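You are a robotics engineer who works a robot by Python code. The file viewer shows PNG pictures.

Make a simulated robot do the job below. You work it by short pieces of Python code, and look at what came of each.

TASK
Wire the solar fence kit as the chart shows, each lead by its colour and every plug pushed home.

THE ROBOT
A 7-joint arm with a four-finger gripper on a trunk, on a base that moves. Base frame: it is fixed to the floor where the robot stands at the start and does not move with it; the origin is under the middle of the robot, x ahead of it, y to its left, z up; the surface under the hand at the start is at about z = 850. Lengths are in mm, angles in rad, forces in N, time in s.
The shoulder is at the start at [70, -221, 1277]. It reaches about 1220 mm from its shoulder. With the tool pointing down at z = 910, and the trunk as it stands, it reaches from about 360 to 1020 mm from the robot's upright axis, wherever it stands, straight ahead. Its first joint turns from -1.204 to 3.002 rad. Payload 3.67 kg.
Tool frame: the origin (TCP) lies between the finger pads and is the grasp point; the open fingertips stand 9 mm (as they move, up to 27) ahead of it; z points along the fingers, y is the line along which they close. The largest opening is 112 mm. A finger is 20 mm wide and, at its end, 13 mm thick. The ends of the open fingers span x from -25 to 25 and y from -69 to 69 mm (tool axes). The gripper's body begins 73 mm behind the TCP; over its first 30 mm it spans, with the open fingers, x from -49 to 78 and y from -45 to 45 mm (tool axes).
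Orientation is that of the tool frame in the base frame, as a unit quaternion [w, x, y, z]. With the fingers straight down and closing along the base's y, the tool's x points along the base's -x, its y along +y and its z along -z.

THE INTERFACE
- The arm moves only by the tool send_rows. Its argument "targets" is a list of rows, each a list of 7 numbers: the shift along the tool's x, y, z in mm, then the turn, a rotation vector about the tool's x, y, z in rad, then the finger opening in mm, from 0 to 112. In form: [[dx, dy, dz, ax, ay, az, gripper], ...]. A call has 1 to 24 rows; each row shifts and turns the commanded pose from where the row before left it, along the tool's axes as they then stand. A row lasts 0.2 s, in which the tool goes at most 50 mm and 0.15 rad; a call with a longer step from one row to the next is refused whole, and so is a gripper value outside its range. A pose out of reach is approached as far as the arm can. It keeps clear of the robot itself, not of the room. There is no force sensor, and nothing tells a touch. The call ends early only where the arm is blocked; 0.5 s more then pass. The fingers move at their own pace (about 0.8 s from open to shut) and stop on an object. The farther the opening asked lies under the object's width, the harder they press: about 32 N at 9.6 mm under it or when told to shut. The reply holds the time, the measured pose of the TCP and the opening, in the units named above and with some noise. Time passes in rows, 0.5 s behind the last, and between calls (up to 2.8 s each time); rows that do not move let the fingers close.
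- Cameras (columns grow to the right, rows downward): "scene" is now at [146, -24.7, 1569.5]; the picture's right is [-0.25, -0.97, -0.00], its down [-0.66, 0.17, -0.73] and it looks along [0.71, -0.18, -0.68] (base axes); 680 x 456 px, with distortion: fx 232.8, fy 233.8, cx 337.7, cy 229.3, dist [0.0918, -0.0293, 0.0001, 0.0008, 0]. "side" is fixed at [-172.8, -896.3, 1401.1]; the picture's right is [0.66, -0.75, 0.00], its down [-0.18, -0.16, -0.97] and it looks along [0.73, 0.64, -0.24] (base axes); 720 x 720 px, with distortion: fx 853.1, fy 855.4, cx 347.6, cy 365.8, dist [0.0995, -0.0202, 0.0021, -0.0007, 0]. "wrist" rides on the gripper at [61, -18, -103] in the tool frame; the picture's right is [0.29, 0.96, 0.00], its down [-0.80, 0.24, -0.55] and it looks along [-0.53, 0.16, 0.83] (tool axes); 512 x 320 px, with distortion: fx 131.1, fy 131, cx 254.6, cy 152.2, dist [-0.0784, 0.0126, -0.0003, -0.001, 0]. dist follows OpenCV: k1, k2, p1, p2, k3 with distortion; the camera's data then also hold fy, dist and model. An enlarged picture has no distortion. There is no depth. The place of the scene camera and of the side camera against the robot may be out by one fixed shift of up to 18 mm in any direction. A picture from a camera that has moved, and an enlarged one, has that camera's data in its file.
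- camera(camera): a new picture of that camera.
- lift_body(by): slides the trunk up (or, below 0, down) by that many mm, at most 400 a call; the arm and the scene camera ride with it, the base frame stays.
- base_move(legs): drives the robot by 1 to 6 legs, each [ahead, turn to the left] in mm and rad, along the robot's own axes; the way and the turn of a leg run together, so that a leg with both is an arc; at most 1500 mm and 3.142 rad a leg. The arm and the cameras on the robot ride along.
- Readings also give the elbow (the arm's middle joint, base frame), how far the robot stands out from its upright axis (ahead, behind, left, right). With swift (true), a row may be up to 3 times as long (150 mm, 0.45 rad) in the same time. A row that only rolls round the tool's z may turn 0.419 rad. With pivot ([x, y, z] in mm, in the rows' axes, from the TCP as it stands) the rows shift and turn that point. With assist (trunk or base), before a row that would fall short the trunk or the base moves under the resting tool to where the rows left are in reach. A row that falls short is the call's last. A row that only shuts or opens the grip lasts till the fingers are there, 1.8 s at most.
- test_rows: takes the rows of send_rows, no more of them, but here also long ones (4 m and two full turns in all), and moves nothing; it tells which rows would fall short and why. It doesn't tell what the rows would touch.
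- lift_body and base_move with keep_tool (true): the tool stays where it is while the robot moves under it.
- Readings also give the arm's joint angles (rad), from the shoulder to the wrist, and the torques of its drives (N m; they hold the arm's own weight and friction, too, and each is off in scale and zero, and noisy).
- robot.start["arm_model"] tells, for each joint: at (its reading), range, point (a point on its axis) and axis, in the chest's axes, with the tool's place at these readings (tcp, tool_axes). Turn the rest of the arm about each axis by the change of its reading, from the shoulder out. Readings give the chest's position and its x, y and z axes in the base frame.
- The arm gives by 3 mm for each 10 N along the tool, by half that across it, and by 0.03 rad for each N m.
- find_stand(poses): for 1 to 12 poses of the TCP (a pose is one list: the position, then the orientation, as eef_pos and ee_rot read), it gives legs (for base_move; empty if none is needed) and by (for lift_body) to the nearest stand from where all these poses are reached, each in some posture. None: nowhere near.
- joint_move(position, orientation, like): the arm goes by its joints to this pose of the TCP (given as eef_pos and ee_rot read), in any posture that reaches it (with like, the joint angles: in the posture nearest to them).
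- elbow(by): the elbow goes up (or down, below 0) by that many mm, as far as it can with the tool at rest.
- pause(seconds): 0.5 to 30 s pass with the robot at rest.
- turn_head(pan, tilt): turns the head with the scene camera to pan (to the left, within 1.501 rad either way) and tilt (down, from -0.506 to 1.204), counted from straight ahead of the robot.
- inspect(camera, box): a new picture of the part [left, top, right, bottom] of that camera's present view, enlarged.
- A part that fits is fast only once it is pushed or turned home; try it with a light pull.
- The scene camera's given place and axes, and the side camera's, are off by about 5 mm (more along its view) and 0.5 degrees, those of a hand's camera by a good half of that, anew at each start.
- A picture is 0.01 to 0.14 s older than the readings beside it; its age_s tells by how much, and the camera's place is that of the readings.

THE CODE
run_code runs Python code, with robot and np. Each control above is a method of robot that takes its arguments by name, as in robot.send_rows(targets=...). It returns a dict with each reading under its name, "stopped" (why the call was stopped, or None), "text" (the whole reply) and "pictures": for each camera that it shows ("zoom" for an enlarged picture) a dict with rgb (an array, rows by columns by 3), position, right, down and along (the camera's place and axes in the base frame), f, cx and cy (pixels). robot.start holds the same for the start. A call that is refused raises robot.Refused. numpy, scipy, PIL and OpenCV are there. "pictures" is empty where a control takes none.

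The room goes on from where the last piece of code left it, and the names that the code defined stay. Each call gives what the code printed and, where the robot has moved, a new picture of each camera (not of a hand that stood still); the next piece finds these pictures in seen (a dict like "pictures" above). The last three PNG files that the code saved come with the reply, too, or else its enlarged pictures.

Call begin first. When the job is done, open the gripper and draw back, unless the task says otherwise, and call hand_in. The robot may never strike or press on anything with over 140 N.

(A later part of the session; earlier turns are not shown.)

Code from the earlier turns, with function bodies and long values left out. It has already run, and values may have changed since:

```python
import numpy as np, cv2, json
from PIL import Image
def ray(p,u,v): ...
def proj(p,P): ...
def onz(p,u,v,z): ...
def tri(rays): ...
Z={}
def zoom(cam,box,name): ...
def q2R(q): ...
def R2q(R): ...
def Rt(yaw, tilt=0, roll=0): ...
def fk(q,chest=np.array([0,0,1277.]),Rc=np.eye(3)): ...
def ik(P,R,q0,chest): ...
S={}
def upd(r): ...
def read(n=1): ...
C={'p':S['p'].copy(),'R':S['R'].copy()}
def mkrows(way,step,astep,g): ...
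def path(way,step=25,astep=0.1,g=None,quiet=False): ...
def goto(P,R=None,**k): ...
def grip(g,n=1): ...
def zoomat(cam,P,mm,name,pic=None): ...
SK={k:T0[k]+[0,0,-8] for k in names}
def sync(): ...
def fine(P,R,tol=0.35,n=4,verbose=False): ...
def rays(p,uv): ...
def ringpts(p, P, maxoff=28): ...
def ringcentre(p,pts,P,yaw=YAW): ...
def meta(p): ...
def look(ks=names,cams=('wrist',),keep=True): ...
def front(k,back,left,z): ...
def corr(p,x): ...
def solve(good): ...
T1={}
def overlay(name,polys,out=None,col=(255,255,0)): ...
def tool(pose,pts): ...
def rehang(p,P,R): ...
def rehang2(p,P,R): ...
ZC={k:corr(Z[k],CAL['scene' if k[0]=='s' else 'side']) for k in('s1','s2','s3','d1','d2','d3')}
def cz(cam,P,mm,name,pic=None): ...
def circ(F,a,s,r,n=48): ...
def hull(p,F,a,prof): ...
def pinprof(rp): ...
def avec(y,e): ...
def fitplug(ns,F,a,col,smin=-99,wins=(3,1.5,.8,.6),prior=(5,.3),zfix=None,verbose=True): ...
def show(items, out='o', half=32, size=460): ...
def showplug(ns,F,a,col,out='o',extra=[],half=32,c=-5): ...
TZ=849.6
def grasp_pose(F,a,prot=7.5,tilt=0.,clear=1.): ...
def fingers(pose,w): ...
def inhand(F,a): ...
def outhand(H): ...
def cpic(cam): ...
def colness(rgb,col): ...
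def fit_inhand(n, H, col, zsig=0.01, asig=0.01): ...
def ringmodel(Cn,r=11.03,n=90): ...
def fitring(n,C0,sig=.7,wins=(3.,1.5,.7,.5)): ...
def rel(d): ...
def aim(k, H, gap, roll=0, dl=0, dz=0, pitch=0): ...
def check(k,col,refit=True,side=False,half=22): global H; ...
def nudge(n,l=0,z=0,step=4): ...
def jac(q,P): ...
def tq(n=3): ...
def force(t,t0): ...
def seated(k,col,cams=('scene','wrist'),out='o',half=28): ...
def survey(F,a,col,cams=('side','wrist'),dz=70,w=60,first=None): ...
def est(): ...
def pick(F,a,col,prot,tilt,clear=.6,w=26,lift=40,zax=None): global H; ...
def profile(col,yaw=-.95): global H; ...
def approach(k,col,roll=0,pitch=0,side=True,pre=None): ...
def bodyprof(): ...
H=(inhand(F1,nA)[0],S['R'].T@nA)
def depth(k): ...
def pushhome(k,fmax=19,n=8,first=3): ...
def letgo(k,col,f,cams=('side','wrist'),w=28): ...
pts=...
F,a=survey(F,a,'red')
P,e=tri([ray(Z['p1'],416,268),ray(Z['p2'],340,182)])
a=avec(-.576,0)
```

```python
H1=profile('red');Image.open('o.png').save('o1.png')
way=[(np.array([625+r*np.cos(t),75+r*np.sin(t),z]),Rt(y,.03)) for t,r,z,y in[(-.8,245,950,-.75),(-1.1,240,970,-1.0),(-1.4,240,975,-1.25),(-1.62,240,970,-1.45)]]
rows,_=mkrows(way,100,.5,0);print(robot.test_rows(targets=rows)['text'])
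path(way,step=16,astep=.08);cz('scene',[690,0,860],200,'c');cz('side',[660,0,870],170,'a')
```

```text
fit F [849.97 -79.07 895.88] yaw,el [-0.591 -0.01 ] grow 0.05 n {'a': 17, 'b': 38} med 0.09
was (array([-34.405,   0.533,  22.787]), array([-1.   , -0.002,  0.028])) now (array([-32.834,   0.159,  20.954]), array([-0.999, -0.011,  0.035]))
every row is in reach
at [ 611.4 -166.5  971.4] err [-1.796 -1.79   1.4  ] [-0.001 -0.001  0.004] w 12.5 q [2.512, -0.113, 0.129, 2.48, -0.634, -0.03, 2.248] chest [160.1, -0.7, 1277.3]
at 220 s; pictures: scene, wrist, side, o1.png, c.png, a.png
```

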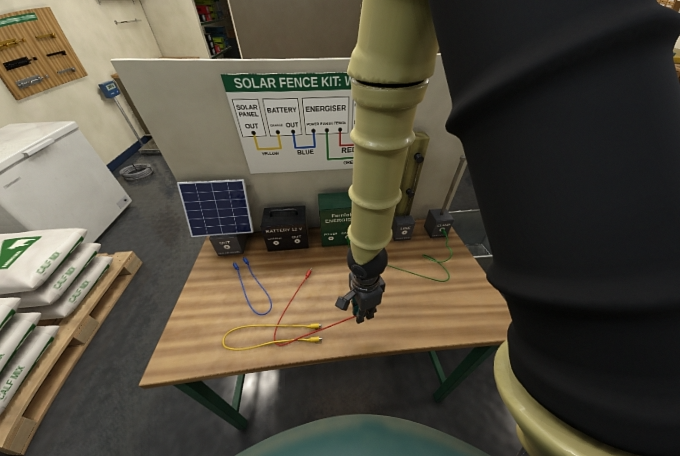

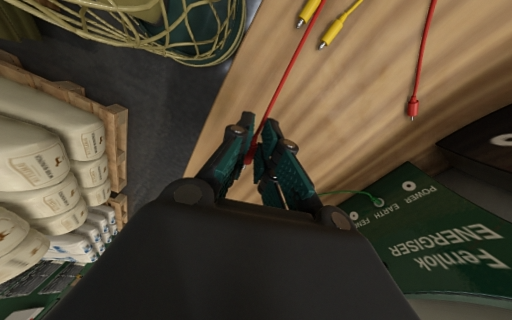

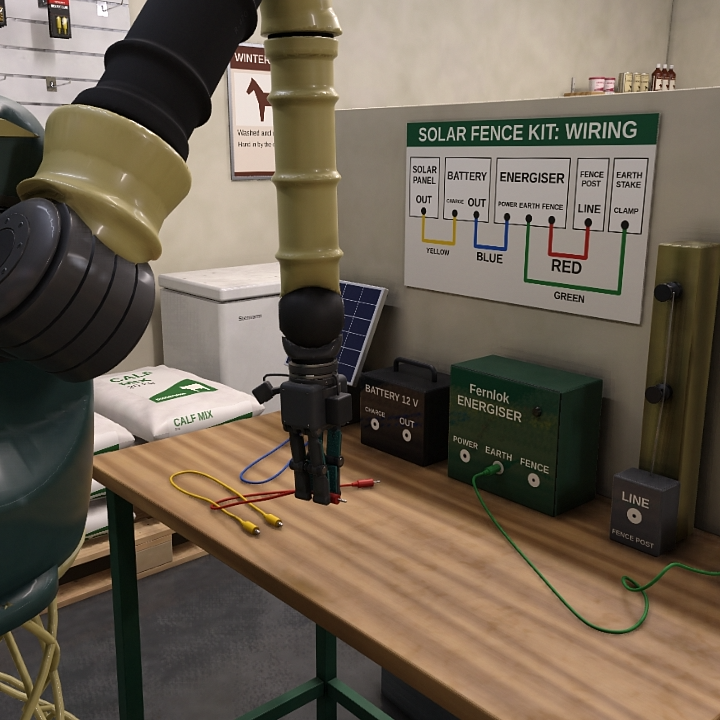

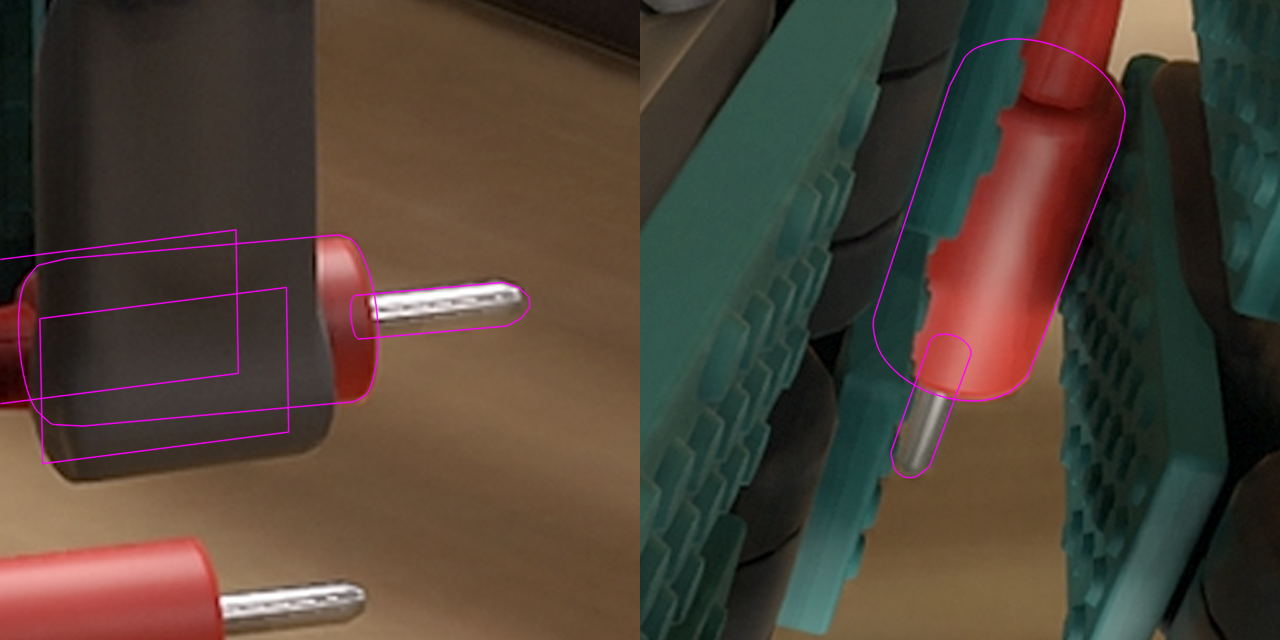

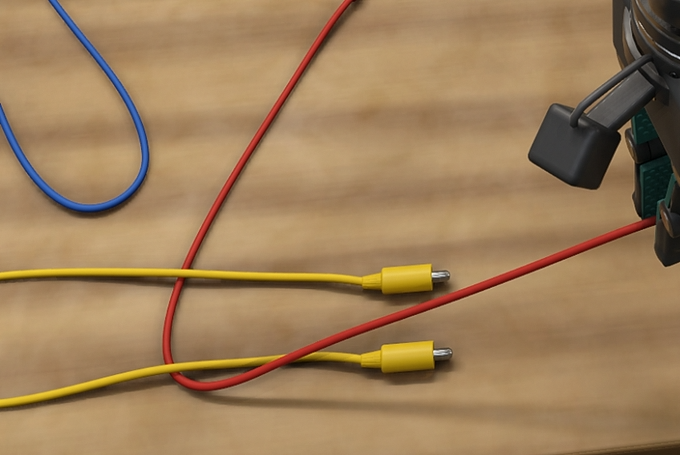

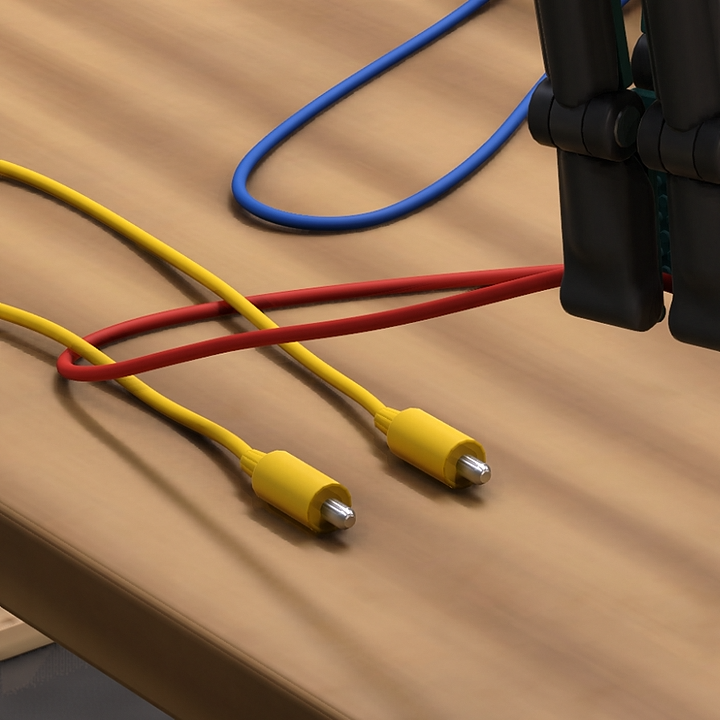

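```python
way=[(np.array([600,-190,905.]),Rt(-1.5,.03)),(np.array([590,-300,895.]),Rt(-1.55,.03))]
rows,_=mkrows(way,100,.5,0);print(robot.test_rows(targets=rows)['text'])
path(way,step=12,astep=.08);cz('scene',[690,-30,860],200,'c');cz('side',[660,-30,870],170,'a')
```

```text
every row is in reach
at [ 587.4 -299.3  896.5] err [-2.6  0.7  1.5] [-0.005  0.007 -0.001] w 12.5 q [2.276, -0.061, -0.218, 2.473, -0.77, 0.244, 2.204] chest [159.3, -0.4, 1277.2]
at 224 s; pictures: scene, wrist, side, c.png, a.png
```

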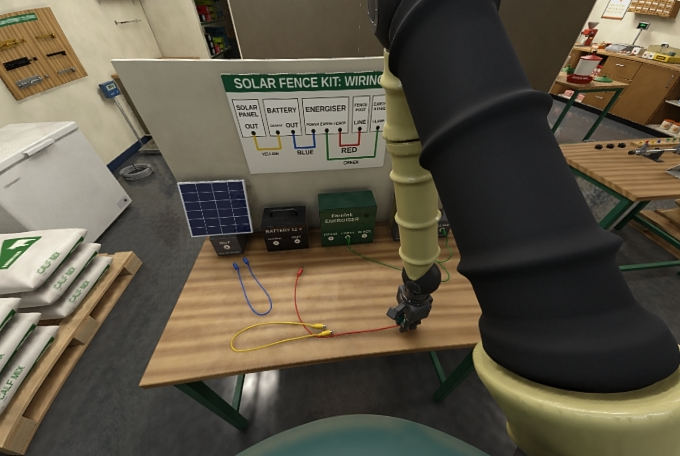

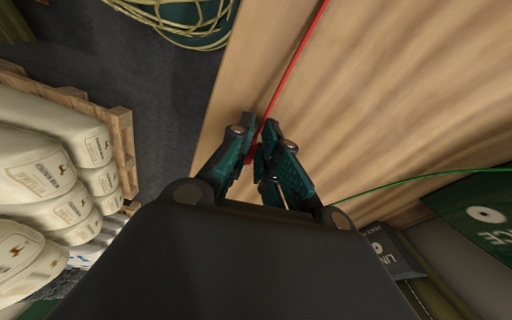

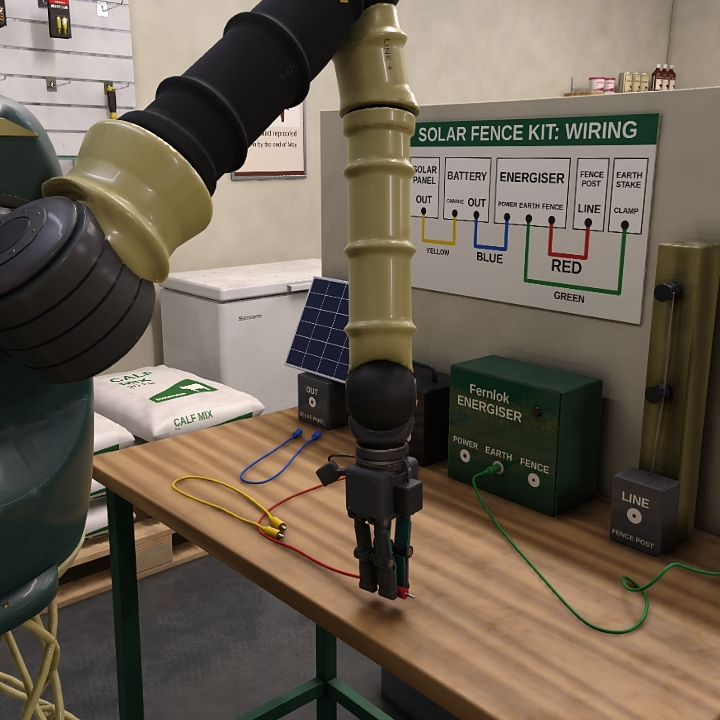

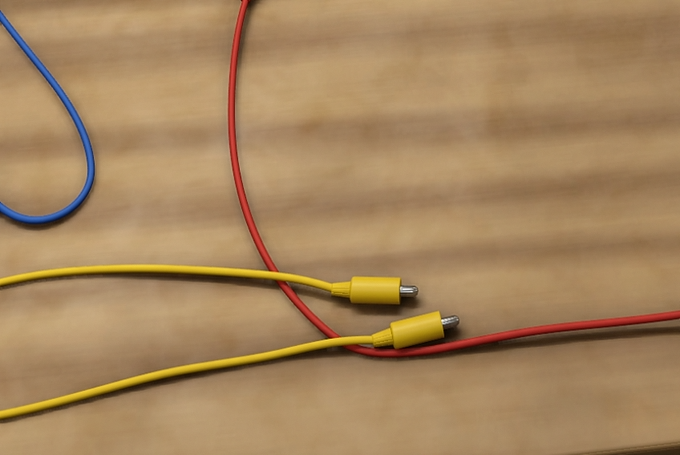

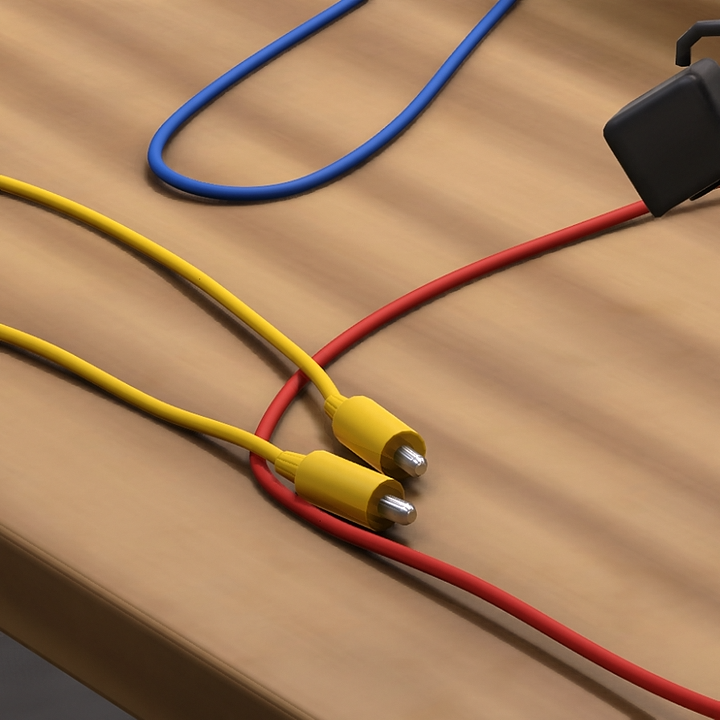

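```python
goto(np.array([592,-288,880.]),Rt(-1.55,.03),step=5);F,a=outhand(H);Fr,ar=F.copy(),a.copy();print(F)
grip(30,2);goto(C['p']+[0,0,70],None,step=15)
goto([650,-120,970],Rt(-1.5,0),step=25);read(1)
p=cz('scene',[670,60,855],260,'c');cz('side',[660,40,860],170,'a')
```

```text
at [ 590.2 -287.6  882.2] err [-1.8  0.4  2.2] [-0.005  0.005  0.   ] w 12.5 q [2.236, -0.096, -0.199, 2.457, -0.73, 0.271, 2.206] chest [159.2, -0.1, 1277.2]
[ 591.378 -322.771  860.64 ]
w 29.5
at [ 590.6 -289.3  951. ] err [-1.4 -1.3  1. ] [-0.005  0.005  0.002] w 29.5 q [2.442, 0.009, -0.161, 2.51, -0.766, 0.087, 2.182] chest [158.8, -0.4, 1277.2]
at [ 648.7 -121.8  966.9] err [-1.3 -1.8 -3.1] [-0.007  0.004 -0.004] w 29.5 q [2.473, -0.093, 0.222, 2.379, -0.632, -0.122, 2.358] chest [159.2, -0.9, 1277.4]
at 231 s; pictures: scene, wrist, side, c.png, a.png
```

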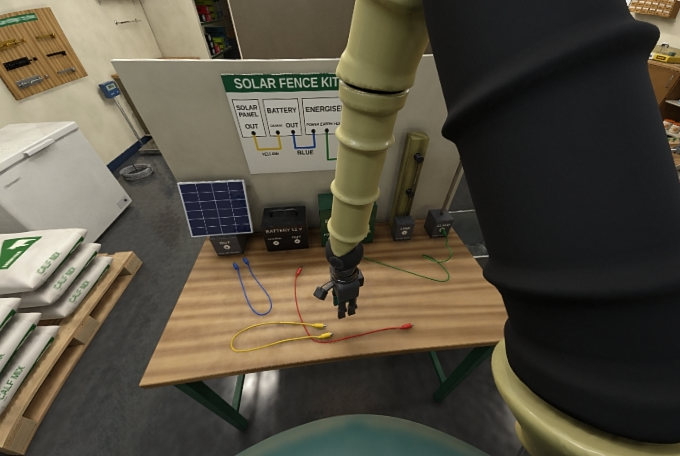

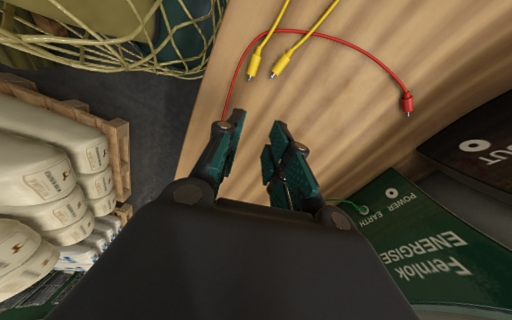

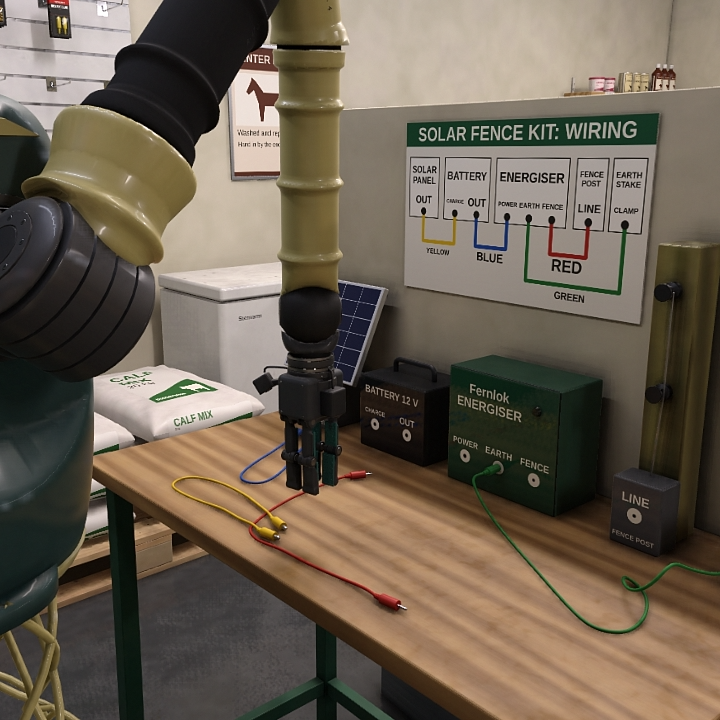

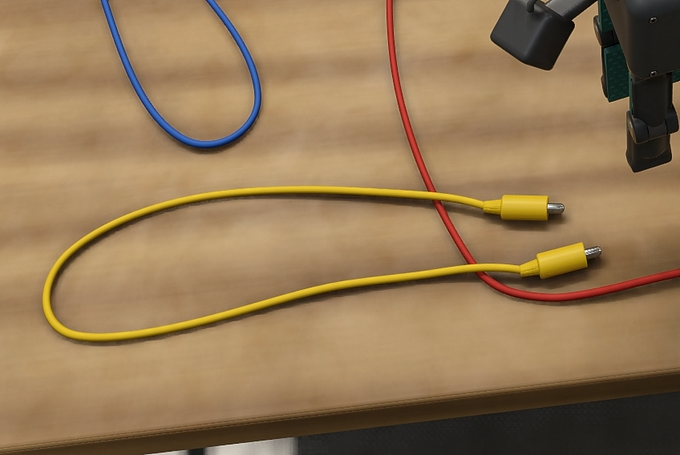

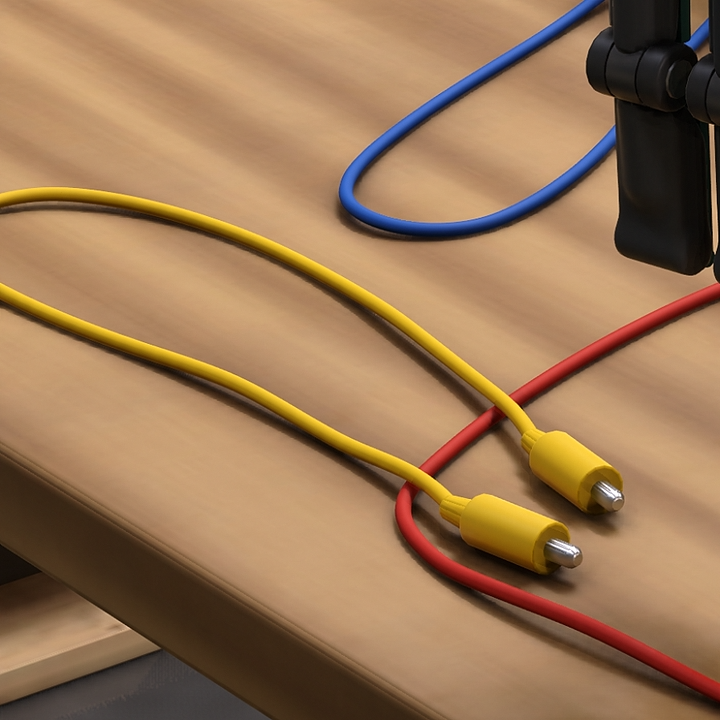

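```python
p=Z['c']
def cablepose(p,uv1,uv2):
    A,B=onz(p,*uv1,853),onz(p,*uv2,853);d=B-A;P=(A+B)/2;P[2]=TZ+27.6;return P,np.arctan2(d[1],d[0])
P2,y2=cablepose(p,(355,283),(435,272));P1,y1=cablepose(p,(310,189),(390,193));print(P2,y2,P1,y1)
print([onz(p,*uv,853).round() for uv in[(437,200),(478,268),(520,296),(565,209),(601,251)]])
def cablemove(P,y,way,w=24):
    goto(P+[0,0,45],Rt(y),g=w,step=22,quiet=True);e=est()-C['p'];goto(P+[0,0,6]-.7*e,None,step=8,quiet=True);e=est()-C['p']
    goto(P-e*[1,1,.7],None,step=3);grip(8);grip(0,2);z=C['p'][2]
    path([(np.array([P[0]+d[0],P[1]+d[1],z+d[2]]),Rt(y+d[3])) for d in way],step=9);print('w',S['w'])
cablemove(P2,y2,[(0,0,45,0),(-5,60,50,0),(-8,105,30,-.08),(-8,105,4,-.08)])
grip(24,2);goto(C['p']+[0,0,70],None,step=15);read(1)
cz('scene',[670,60,855],260,'c2');cz('side',[660,60,860],170,'a')
```

```text
[637.956  31.883 877.2  ] -1.6844507437670972 [693.143  51.135 877.2  ] -1.873031889334958
[array([676.,   4., 853.]), array([632., -13., 853.]), array([611., -32., 853.]), array([652., -66., 853.]), array([624., -80., 853.])]
SHORT clock: 233.6
eef_pos: [636.5, 13.7, 928.7]
ee_rot: [0.0, 0.739, 0.674, -0.001]
width: 23.8
joint angles: [2.403, -0.274, 0.436, 2.274, -0.81, -0.143, 2.965]
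joint torques: [36.05, 14.09, 2.56, -1.94, 0.07, 0.01, 0.05]
elbow: [586.4, -68.2, 1621.7]
out of reach, approached as far as the arm can: row 8 (row 8: the arm would meet the robot's body; short by 21.0 mm and 0.017 rad)
joints allow a turn about the tool's z of: [0.0, -6.283]
trunk travel left (down, up): [-725.0, 115.0]
robot x, y, heading: [162.7, -0.3, 0.0]
stands out: [542.0, 280.0, 300.0, 305.0]
chest position: [159.2, -0.3, 1276.8]
chest axes: [[1.0, -0.0026, -0.0002], [0.0026, 1.0, 0.0006], [0.0002, -0.0006, 1.0]]
head pan, tilt: [-0.25, 0.747]
Traceback (most recent call last):
  File "code50", line 10, in <module>
    cablemove(P2,y2,[(0,0,45,0),(-5,60,50,0),(-8,105,30,-.08),(-8,105,4,-.08)])
    ~~~~~~~~~^^^^^^^^^^^^^^^^^^^^^^^^^^^^^^^^^^^^^^^^^^^^^^^^^^^^^^^^^^^^^^^^^^
  File "code50", line 7, in cablemove
    goto(P+[0,0,45],Rt(y),g=w,step=22,quiet=True);e=est()-C['p'];goto(P+[0,0,6]-.7*e,None,step=8,quiet=True);e=est()-C['p']
    ~~~~^^^^^^^^^^^^^^^^^^^^^^^^^^^^^^^^^^^^^^^^^
  File "code8", line 32, in goto
    def goto(P,R=None,**k): return path([(P,R)],**k)
                                   ~~~~^^^^^^^^^^^^^
  File "code8", line 29, in path
    print('SHORT',r['text']);C['p'],C['R']=S['p'].copy(),S['R'].copy();raise RuntimeError('short')
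                                                                       ^^^^^^^^^^^^^^^^^^^^^^^^^^^
RuntimeError: short
at 234 s; pictures: scene, wrist, side
```

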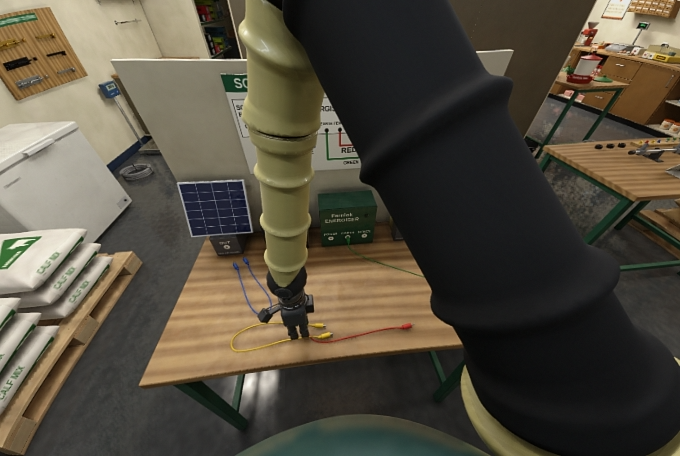

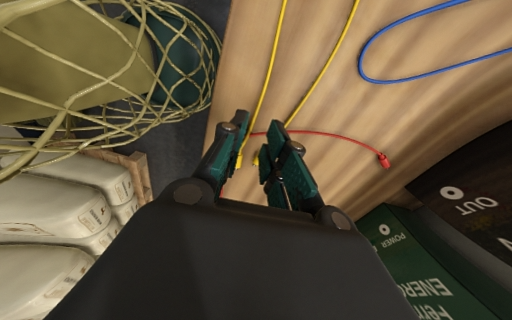

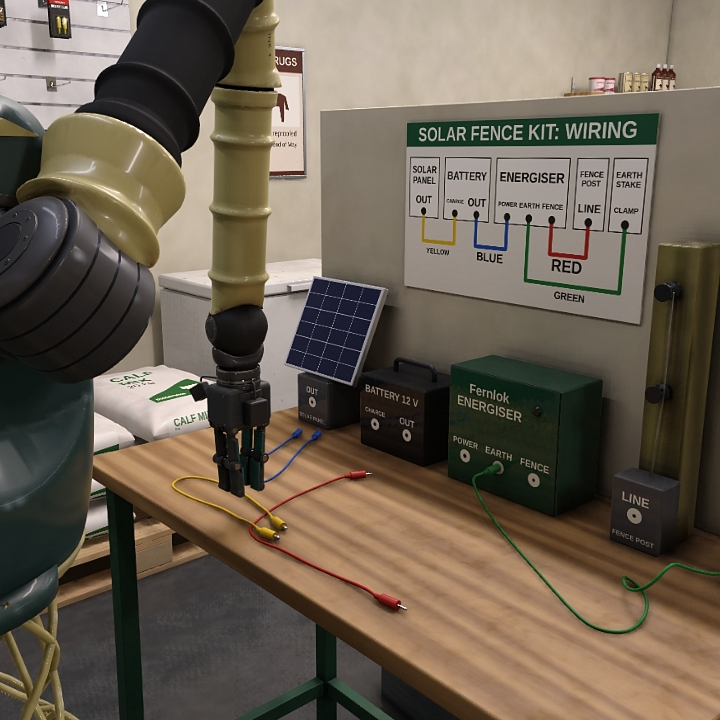

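```python
goto([670,0,960],Rt(-1.2),step=20)
goto([670,0,960],Rt(0.2),astep=.14);goto([660,20,950],Rt(y2+np.pi),astep=.14)
print(S['r']['elbow'])
way=[(P2+[0,0,45],Rt(y2+np.pi)),(P2,None),(P2+[0,0,45],None),(P2+[-5,105,30],Rt(y2+np.pi+.25)),(P2+[-5,105,4],None)]
rows,_=mkrows(way,100,.5,0);print(robot.test_rows(targets=rows)['text'])
```

```text
at [671.2  -0.4 957.2] err [ 1.2 -0.4 -2.8] [-0.003 -0.001  0.002] w 23.8 q [2.4, -0.124, 0.461, 2.238, -0.899, -0.286, 2.499] chest [158.8, -1.4, 1276.2]
at [670.7  -0.1 959. ] err [ 0.7 -0.1 -1. ] [-0.004 -0.     0.006] w 23.8 q [2.271, 0.101, 0.611, 2.236, -1.293, -0.541, 1.405] chest [158.7, -0.9, 1276.0]
at [660.6  21.1 948.7] err [ 0.6  1.1 -1.3] [-0.004 -0.001  0.   ] w 23.8 q [2.166, 0.157, 0.719, 2.232, -1.426, -0.67, 0.276] chest [160.7, -0.9, 1277.8]
[671.0, -284.2, 1543.5]
every row is in reach
at 240 s; pictures: scene, wrist, side
```

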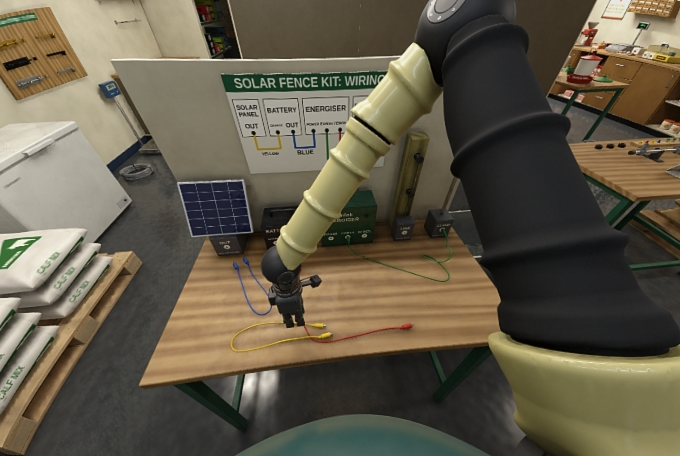

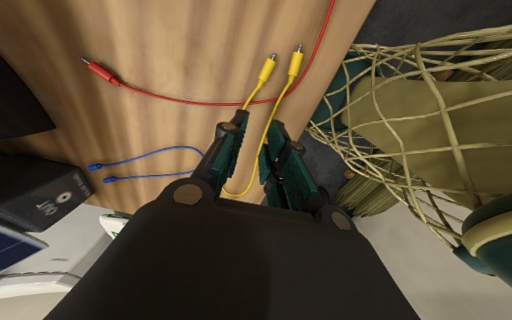

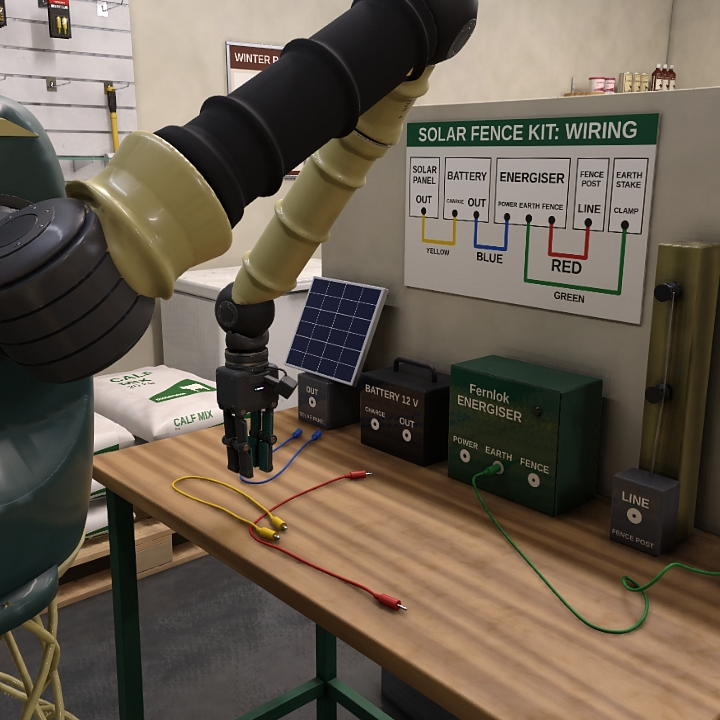

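```python
cablemove(P1,y1+np.pi,[(0,0,45,0),(0,50,50,.15),(0,95,35,.4),(0,95,4,.4)])
grip(22,2);goto(C['p']+[0,0,70],None,step=15);read(1)
cz('scene',[670,100,855],260,'c2');cz('side',[660,80,860],170,'a')
```

```text
at [694.   51.3 878. ] err [ 2.136 -0.153  1.613] [-0.001  0.002  0.006] w 23.8 q [2.042, 0.059, 0.674, 2.084, -1.466, -0.621, 0.466] chest [159.3, -0.2, 1276.7]
w 8.0
w 3.4
at [693.8 145.8 879.4] err [ 0.657 -0.335 -0.987] [-0.003 -0.    -0.   ] w 3.4 q [1.976, -0.044, 0.799, 1.96, -1.393, -0.721, 0.086] chest [159.7, 0.2, 1277.1]
w 3.4
w 21.6
at [693.9 146.7 947.5] err [ 0.757  0.565 -2.887] [-0.003 -0.    -0.   ] w 21.6 q [2.056, 0.014, 0.878, 1.998, -1.297, -0.794, 0.023] chest [161.0, -0.9, 1276.7]
at 252 s; pictures: scene, wrist, side, c2.png, a.png
```

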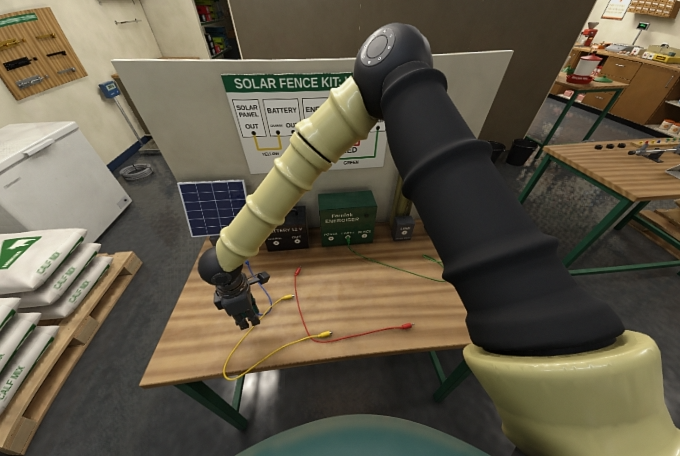

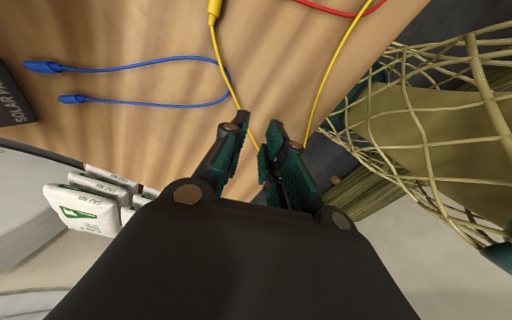

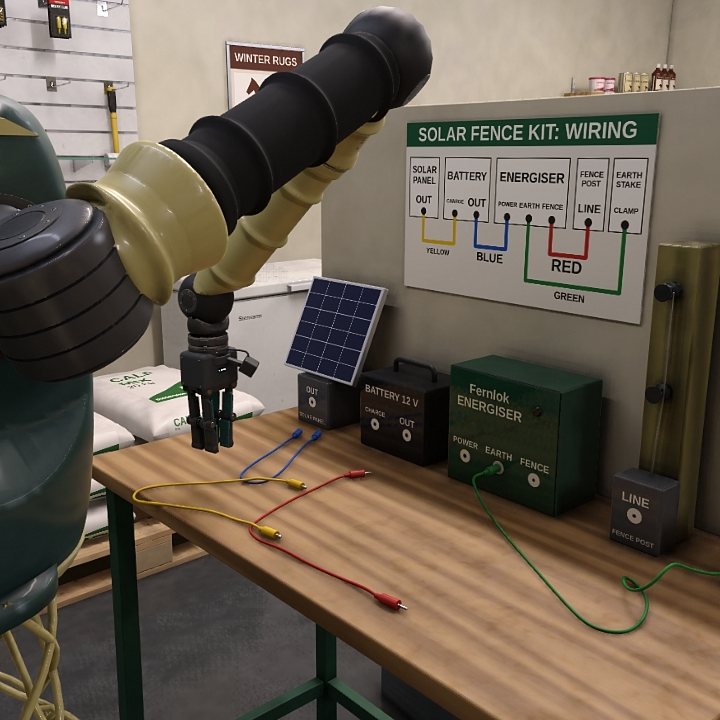

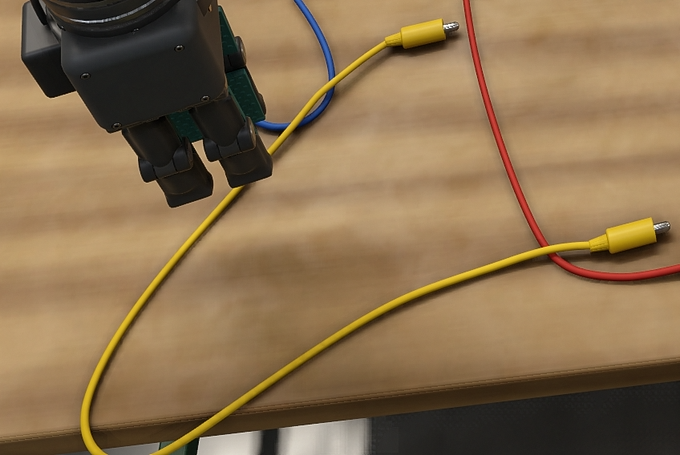

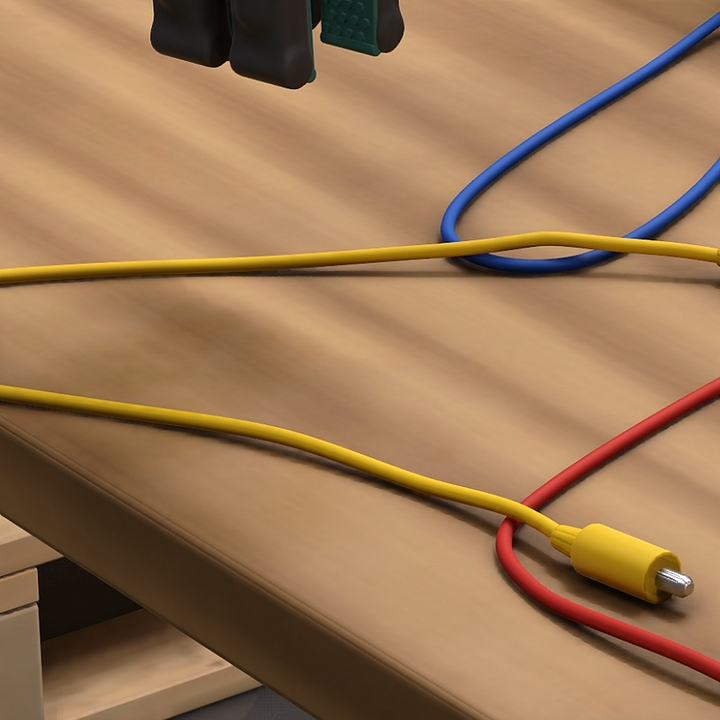

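```python
p=Z['c2'];P2,y2=cablepose(p,(420,292),(495,265));print(P2,y2,[onz(p,*uv,853).round() for uv in[(550,253),(607,241),(668,227),(95,450),(458,27),(325,90)]])
cablemove(P2,y2+np.pi,[(0,0,40,0),(10,40,42,-.1),(25,78,30,-.2),(25,78,3,-.2)])
cz('scene',[670,100,855],260,'c3')
grip(20,2);goto(C['p']+[0,0,70],None,step=15);goto([700,-60,980],Rt(.8),step=25);read(1)
cz('scene',[670,100,855],300,'c2');cz('side',[660,80,860],190,'a')
```

```text
[629.039  38.818 877.2  ] -1.4680598740682858 [array([630., -12., 853.]), array([629., -43., 853.]), array([628., -78., 853.]), array([590., 223., 853.]), array([783.,  21., 853.]), array([760., 104., 853.])]
at [629.2  38.  877.4] err [ 0.815 -0.117 -1.262] [ 0.001 -0.001  0.005] w 23.9 q [2.044, 0.065, 0.684, 2.224, -1.651, -0.628, 0.295] chest [160.0, -0.3, 1278.1]
w 8.0
w 3.4
at [655.8 117.4 878.9] err [ 1.761  0.582 -2.762] [ 0.003 -0.     0.003] w 3.4 q [2.018, -0.037, 0.764, 2.077, -1.484, -0.66, 0.398] chest [159.9, -1.2, 1278.0]
w 3.4
w 20.4
at [654.  117.6 951.5] err [-0.039  0.782 -0.162] [-0.004  0.002  0.004] w 20.4 q [2.114, 0.026, 0.85, 2.121, -1.344, -0.74, 0.304] chest [161.0, -0.3, 1274.9]
at [699.6 -62.  976.8] err [-0.4 -2.  -3.2] [-0.001 -0.003 -0.001] w 20.4 q [2.251, 0.312, 0.616, 2.241, -1.342, -0.675, 0.691] chest [160.7, -1.1, 1278.9]
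at 266 s; pictures: scene, wrist, side, c3.png, c2.png, a.png
```

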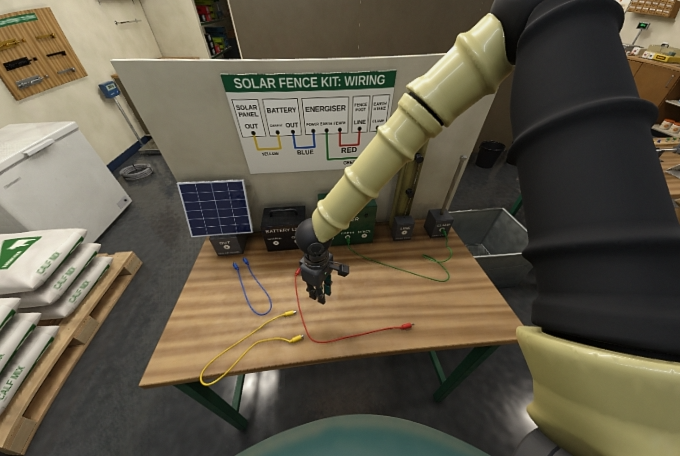

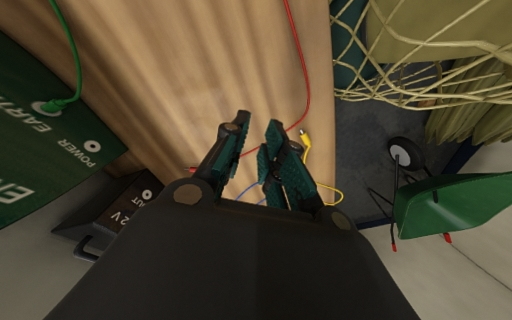

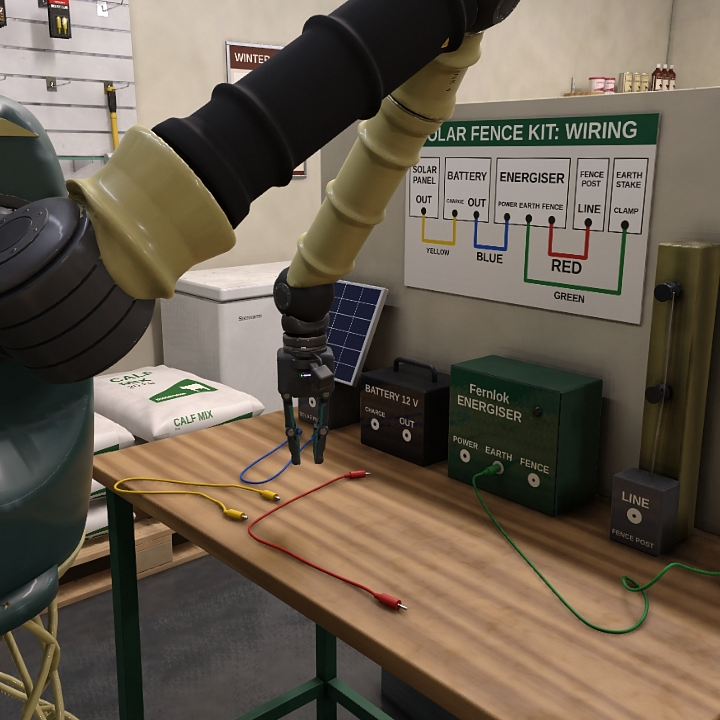

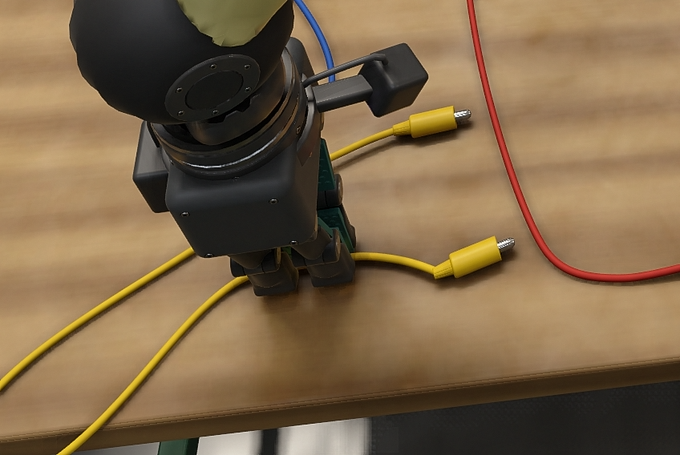

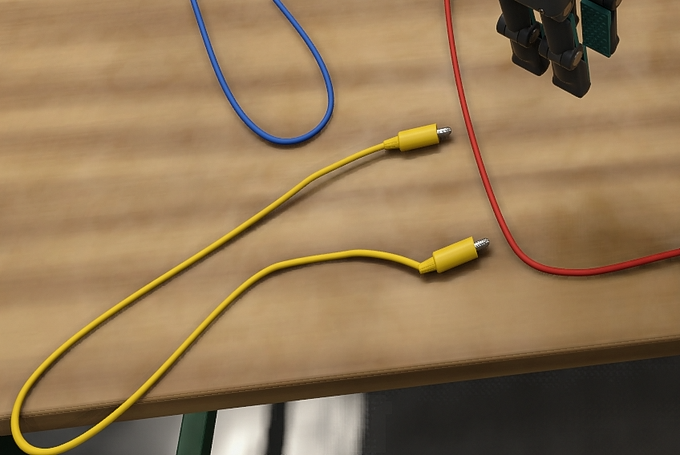

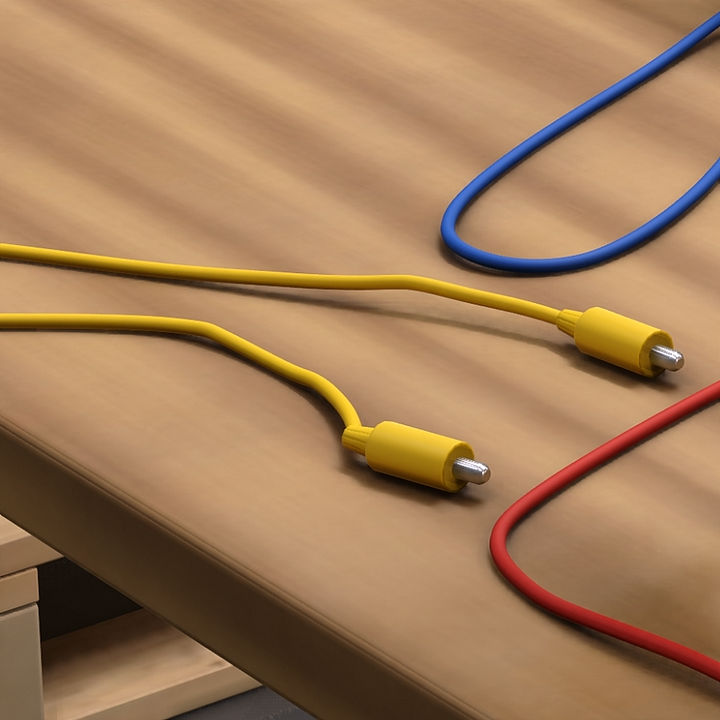

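```python
sc_=cpic('scene');A=onz(sc_,402,326.5,856);B=onz(sc_,414,325,856);print(A,B,Fr)
Fr[2]=856.2
F,a=survey(Fr,avec(-1.55,0),'red',dz=55,w=40,first=[(np.array([680,-200,960.]),Rt(-.6))])
```

```text
[ 592.203 -292.996  856.   ] [ 587.944 -331.065  856.   ] [ 591.378 -322.771  860.64 ]
at [ 593.6 -297.2  909. ] err [ 2.742  0.576 -2.2  ] [-0.003  0.003  0.002] w 40.6 q [2.342, 0.757, 0.157, 2.473, -1.869, -0.661, 3.005] chest [161.2, -1.1, 1278.9]
fit F [ 590.5  -322.81  854.01] yaw,el [-1.567  0.01 ] grow 0.15 n {'a': 59, 'b': 81} med 0.09
fit F [ 590.49 -322.84  854.02] yaw,el [-1.566  0.011] grow 0.15 n {'a': 55, 'b': 80} med 0.08
at 272 s; pictures: scene, wrist, side, a.png, b.png, o.png
```

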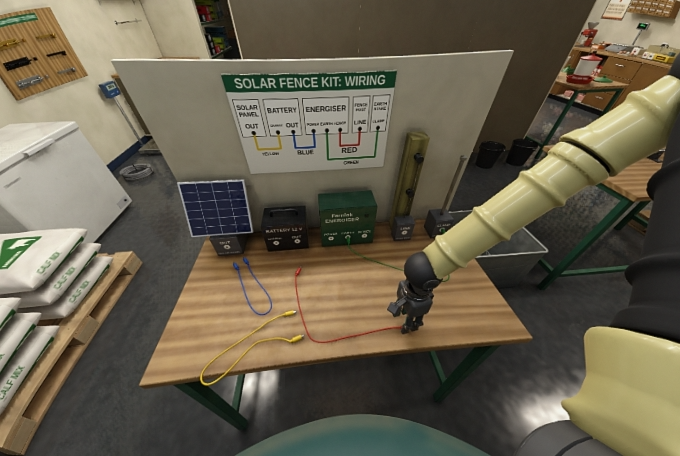

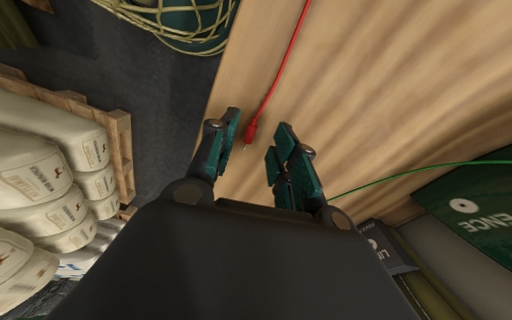

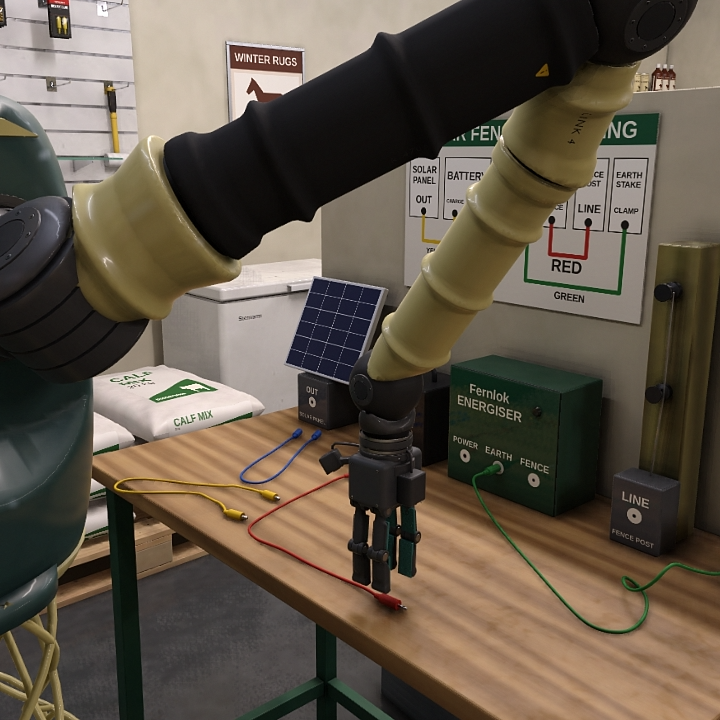

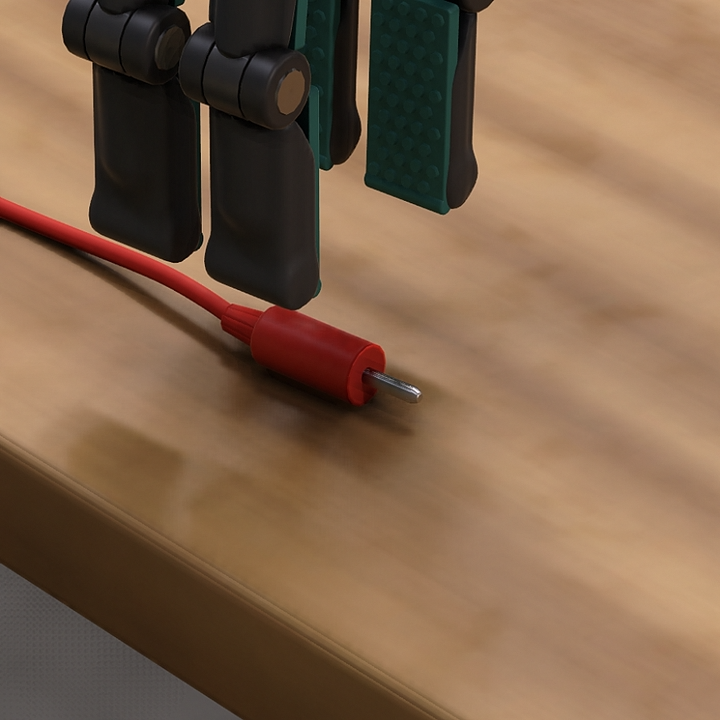

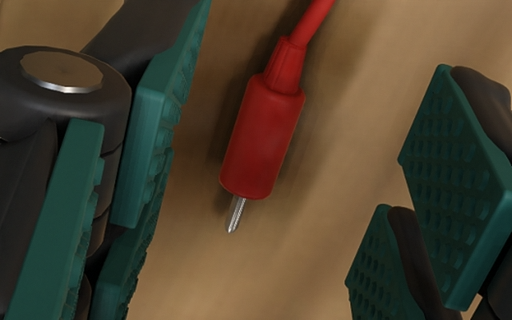

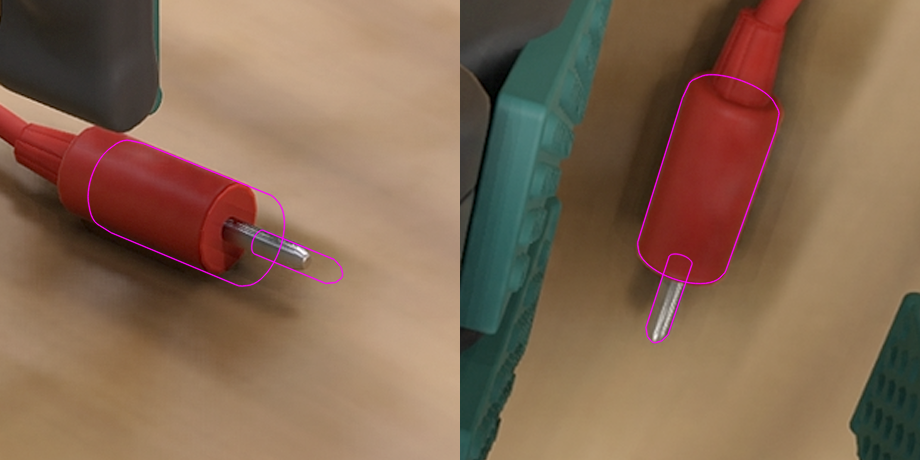

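```python
r=upd(robot.elbow(by=90));print(r['joint angles'],r['eef_pos'],r['elbow']);read(1)
def wristfit(F,a,col,z=856.1):
    d=est()-S['p'];cz('wrist',F-8*a,40,'b');F=F.copy();F[2]=z
    F1,a1=fitplug('b',F-d,a,col,zfix=z-d[2],wins=(5,3,1.5,.8));showplug('b',F1,a1,col);return F1+d,a1
F,a=wristfit(F,a,'red');print(F,a,S['p']-C['p'])
pick(F,a,'red',9,.03,lift=35)
```

```text
[2.34, 0.757, 0.155, 2.473, -1.874, -0.661, 3.007] [592.5, -297.1, 909.6] [530.1, -576.1, 1516.6]
fit F [ 590.2  -321.52  855.99] yaw,el [-1.566  0.   ] grow 0.12 n {'b': 81} med 0.04
[ 589.756 -321.295  856.102] [ 0.005 -1.     0.   ] [ 1.742  0.676 -1.7  ]
fit F [ 591.04 -320.69  856.89] yaw,el [-1.548  0.   ] grow 0.03 n {'b': 77} med 0.06
offsets [ 1.698 -0.04  -0.984] [ 1.058  0.053 -0.257] visual [0.541 0.602 0.   ]
down err [ 0.331 -0.994  0.233] tq [28.22, -12.87, 10.89, 4.24, 0.13, -0.02, 0.05]
w 17.2
w 12.9
fit F [ 589.22 -319.74  891.17] yaw,el [-1.562  0.002] grow -0.0 n {'b': 37} med 0.04
w 12.9 H [-34.041   0.45   22.997] (array([-33.621,   0.473,  22.997]), array([-1.   ,  0.003,  0.028]))
at 279 s; pictures: scene, wrist, side, b.png, a.png, o.png
```

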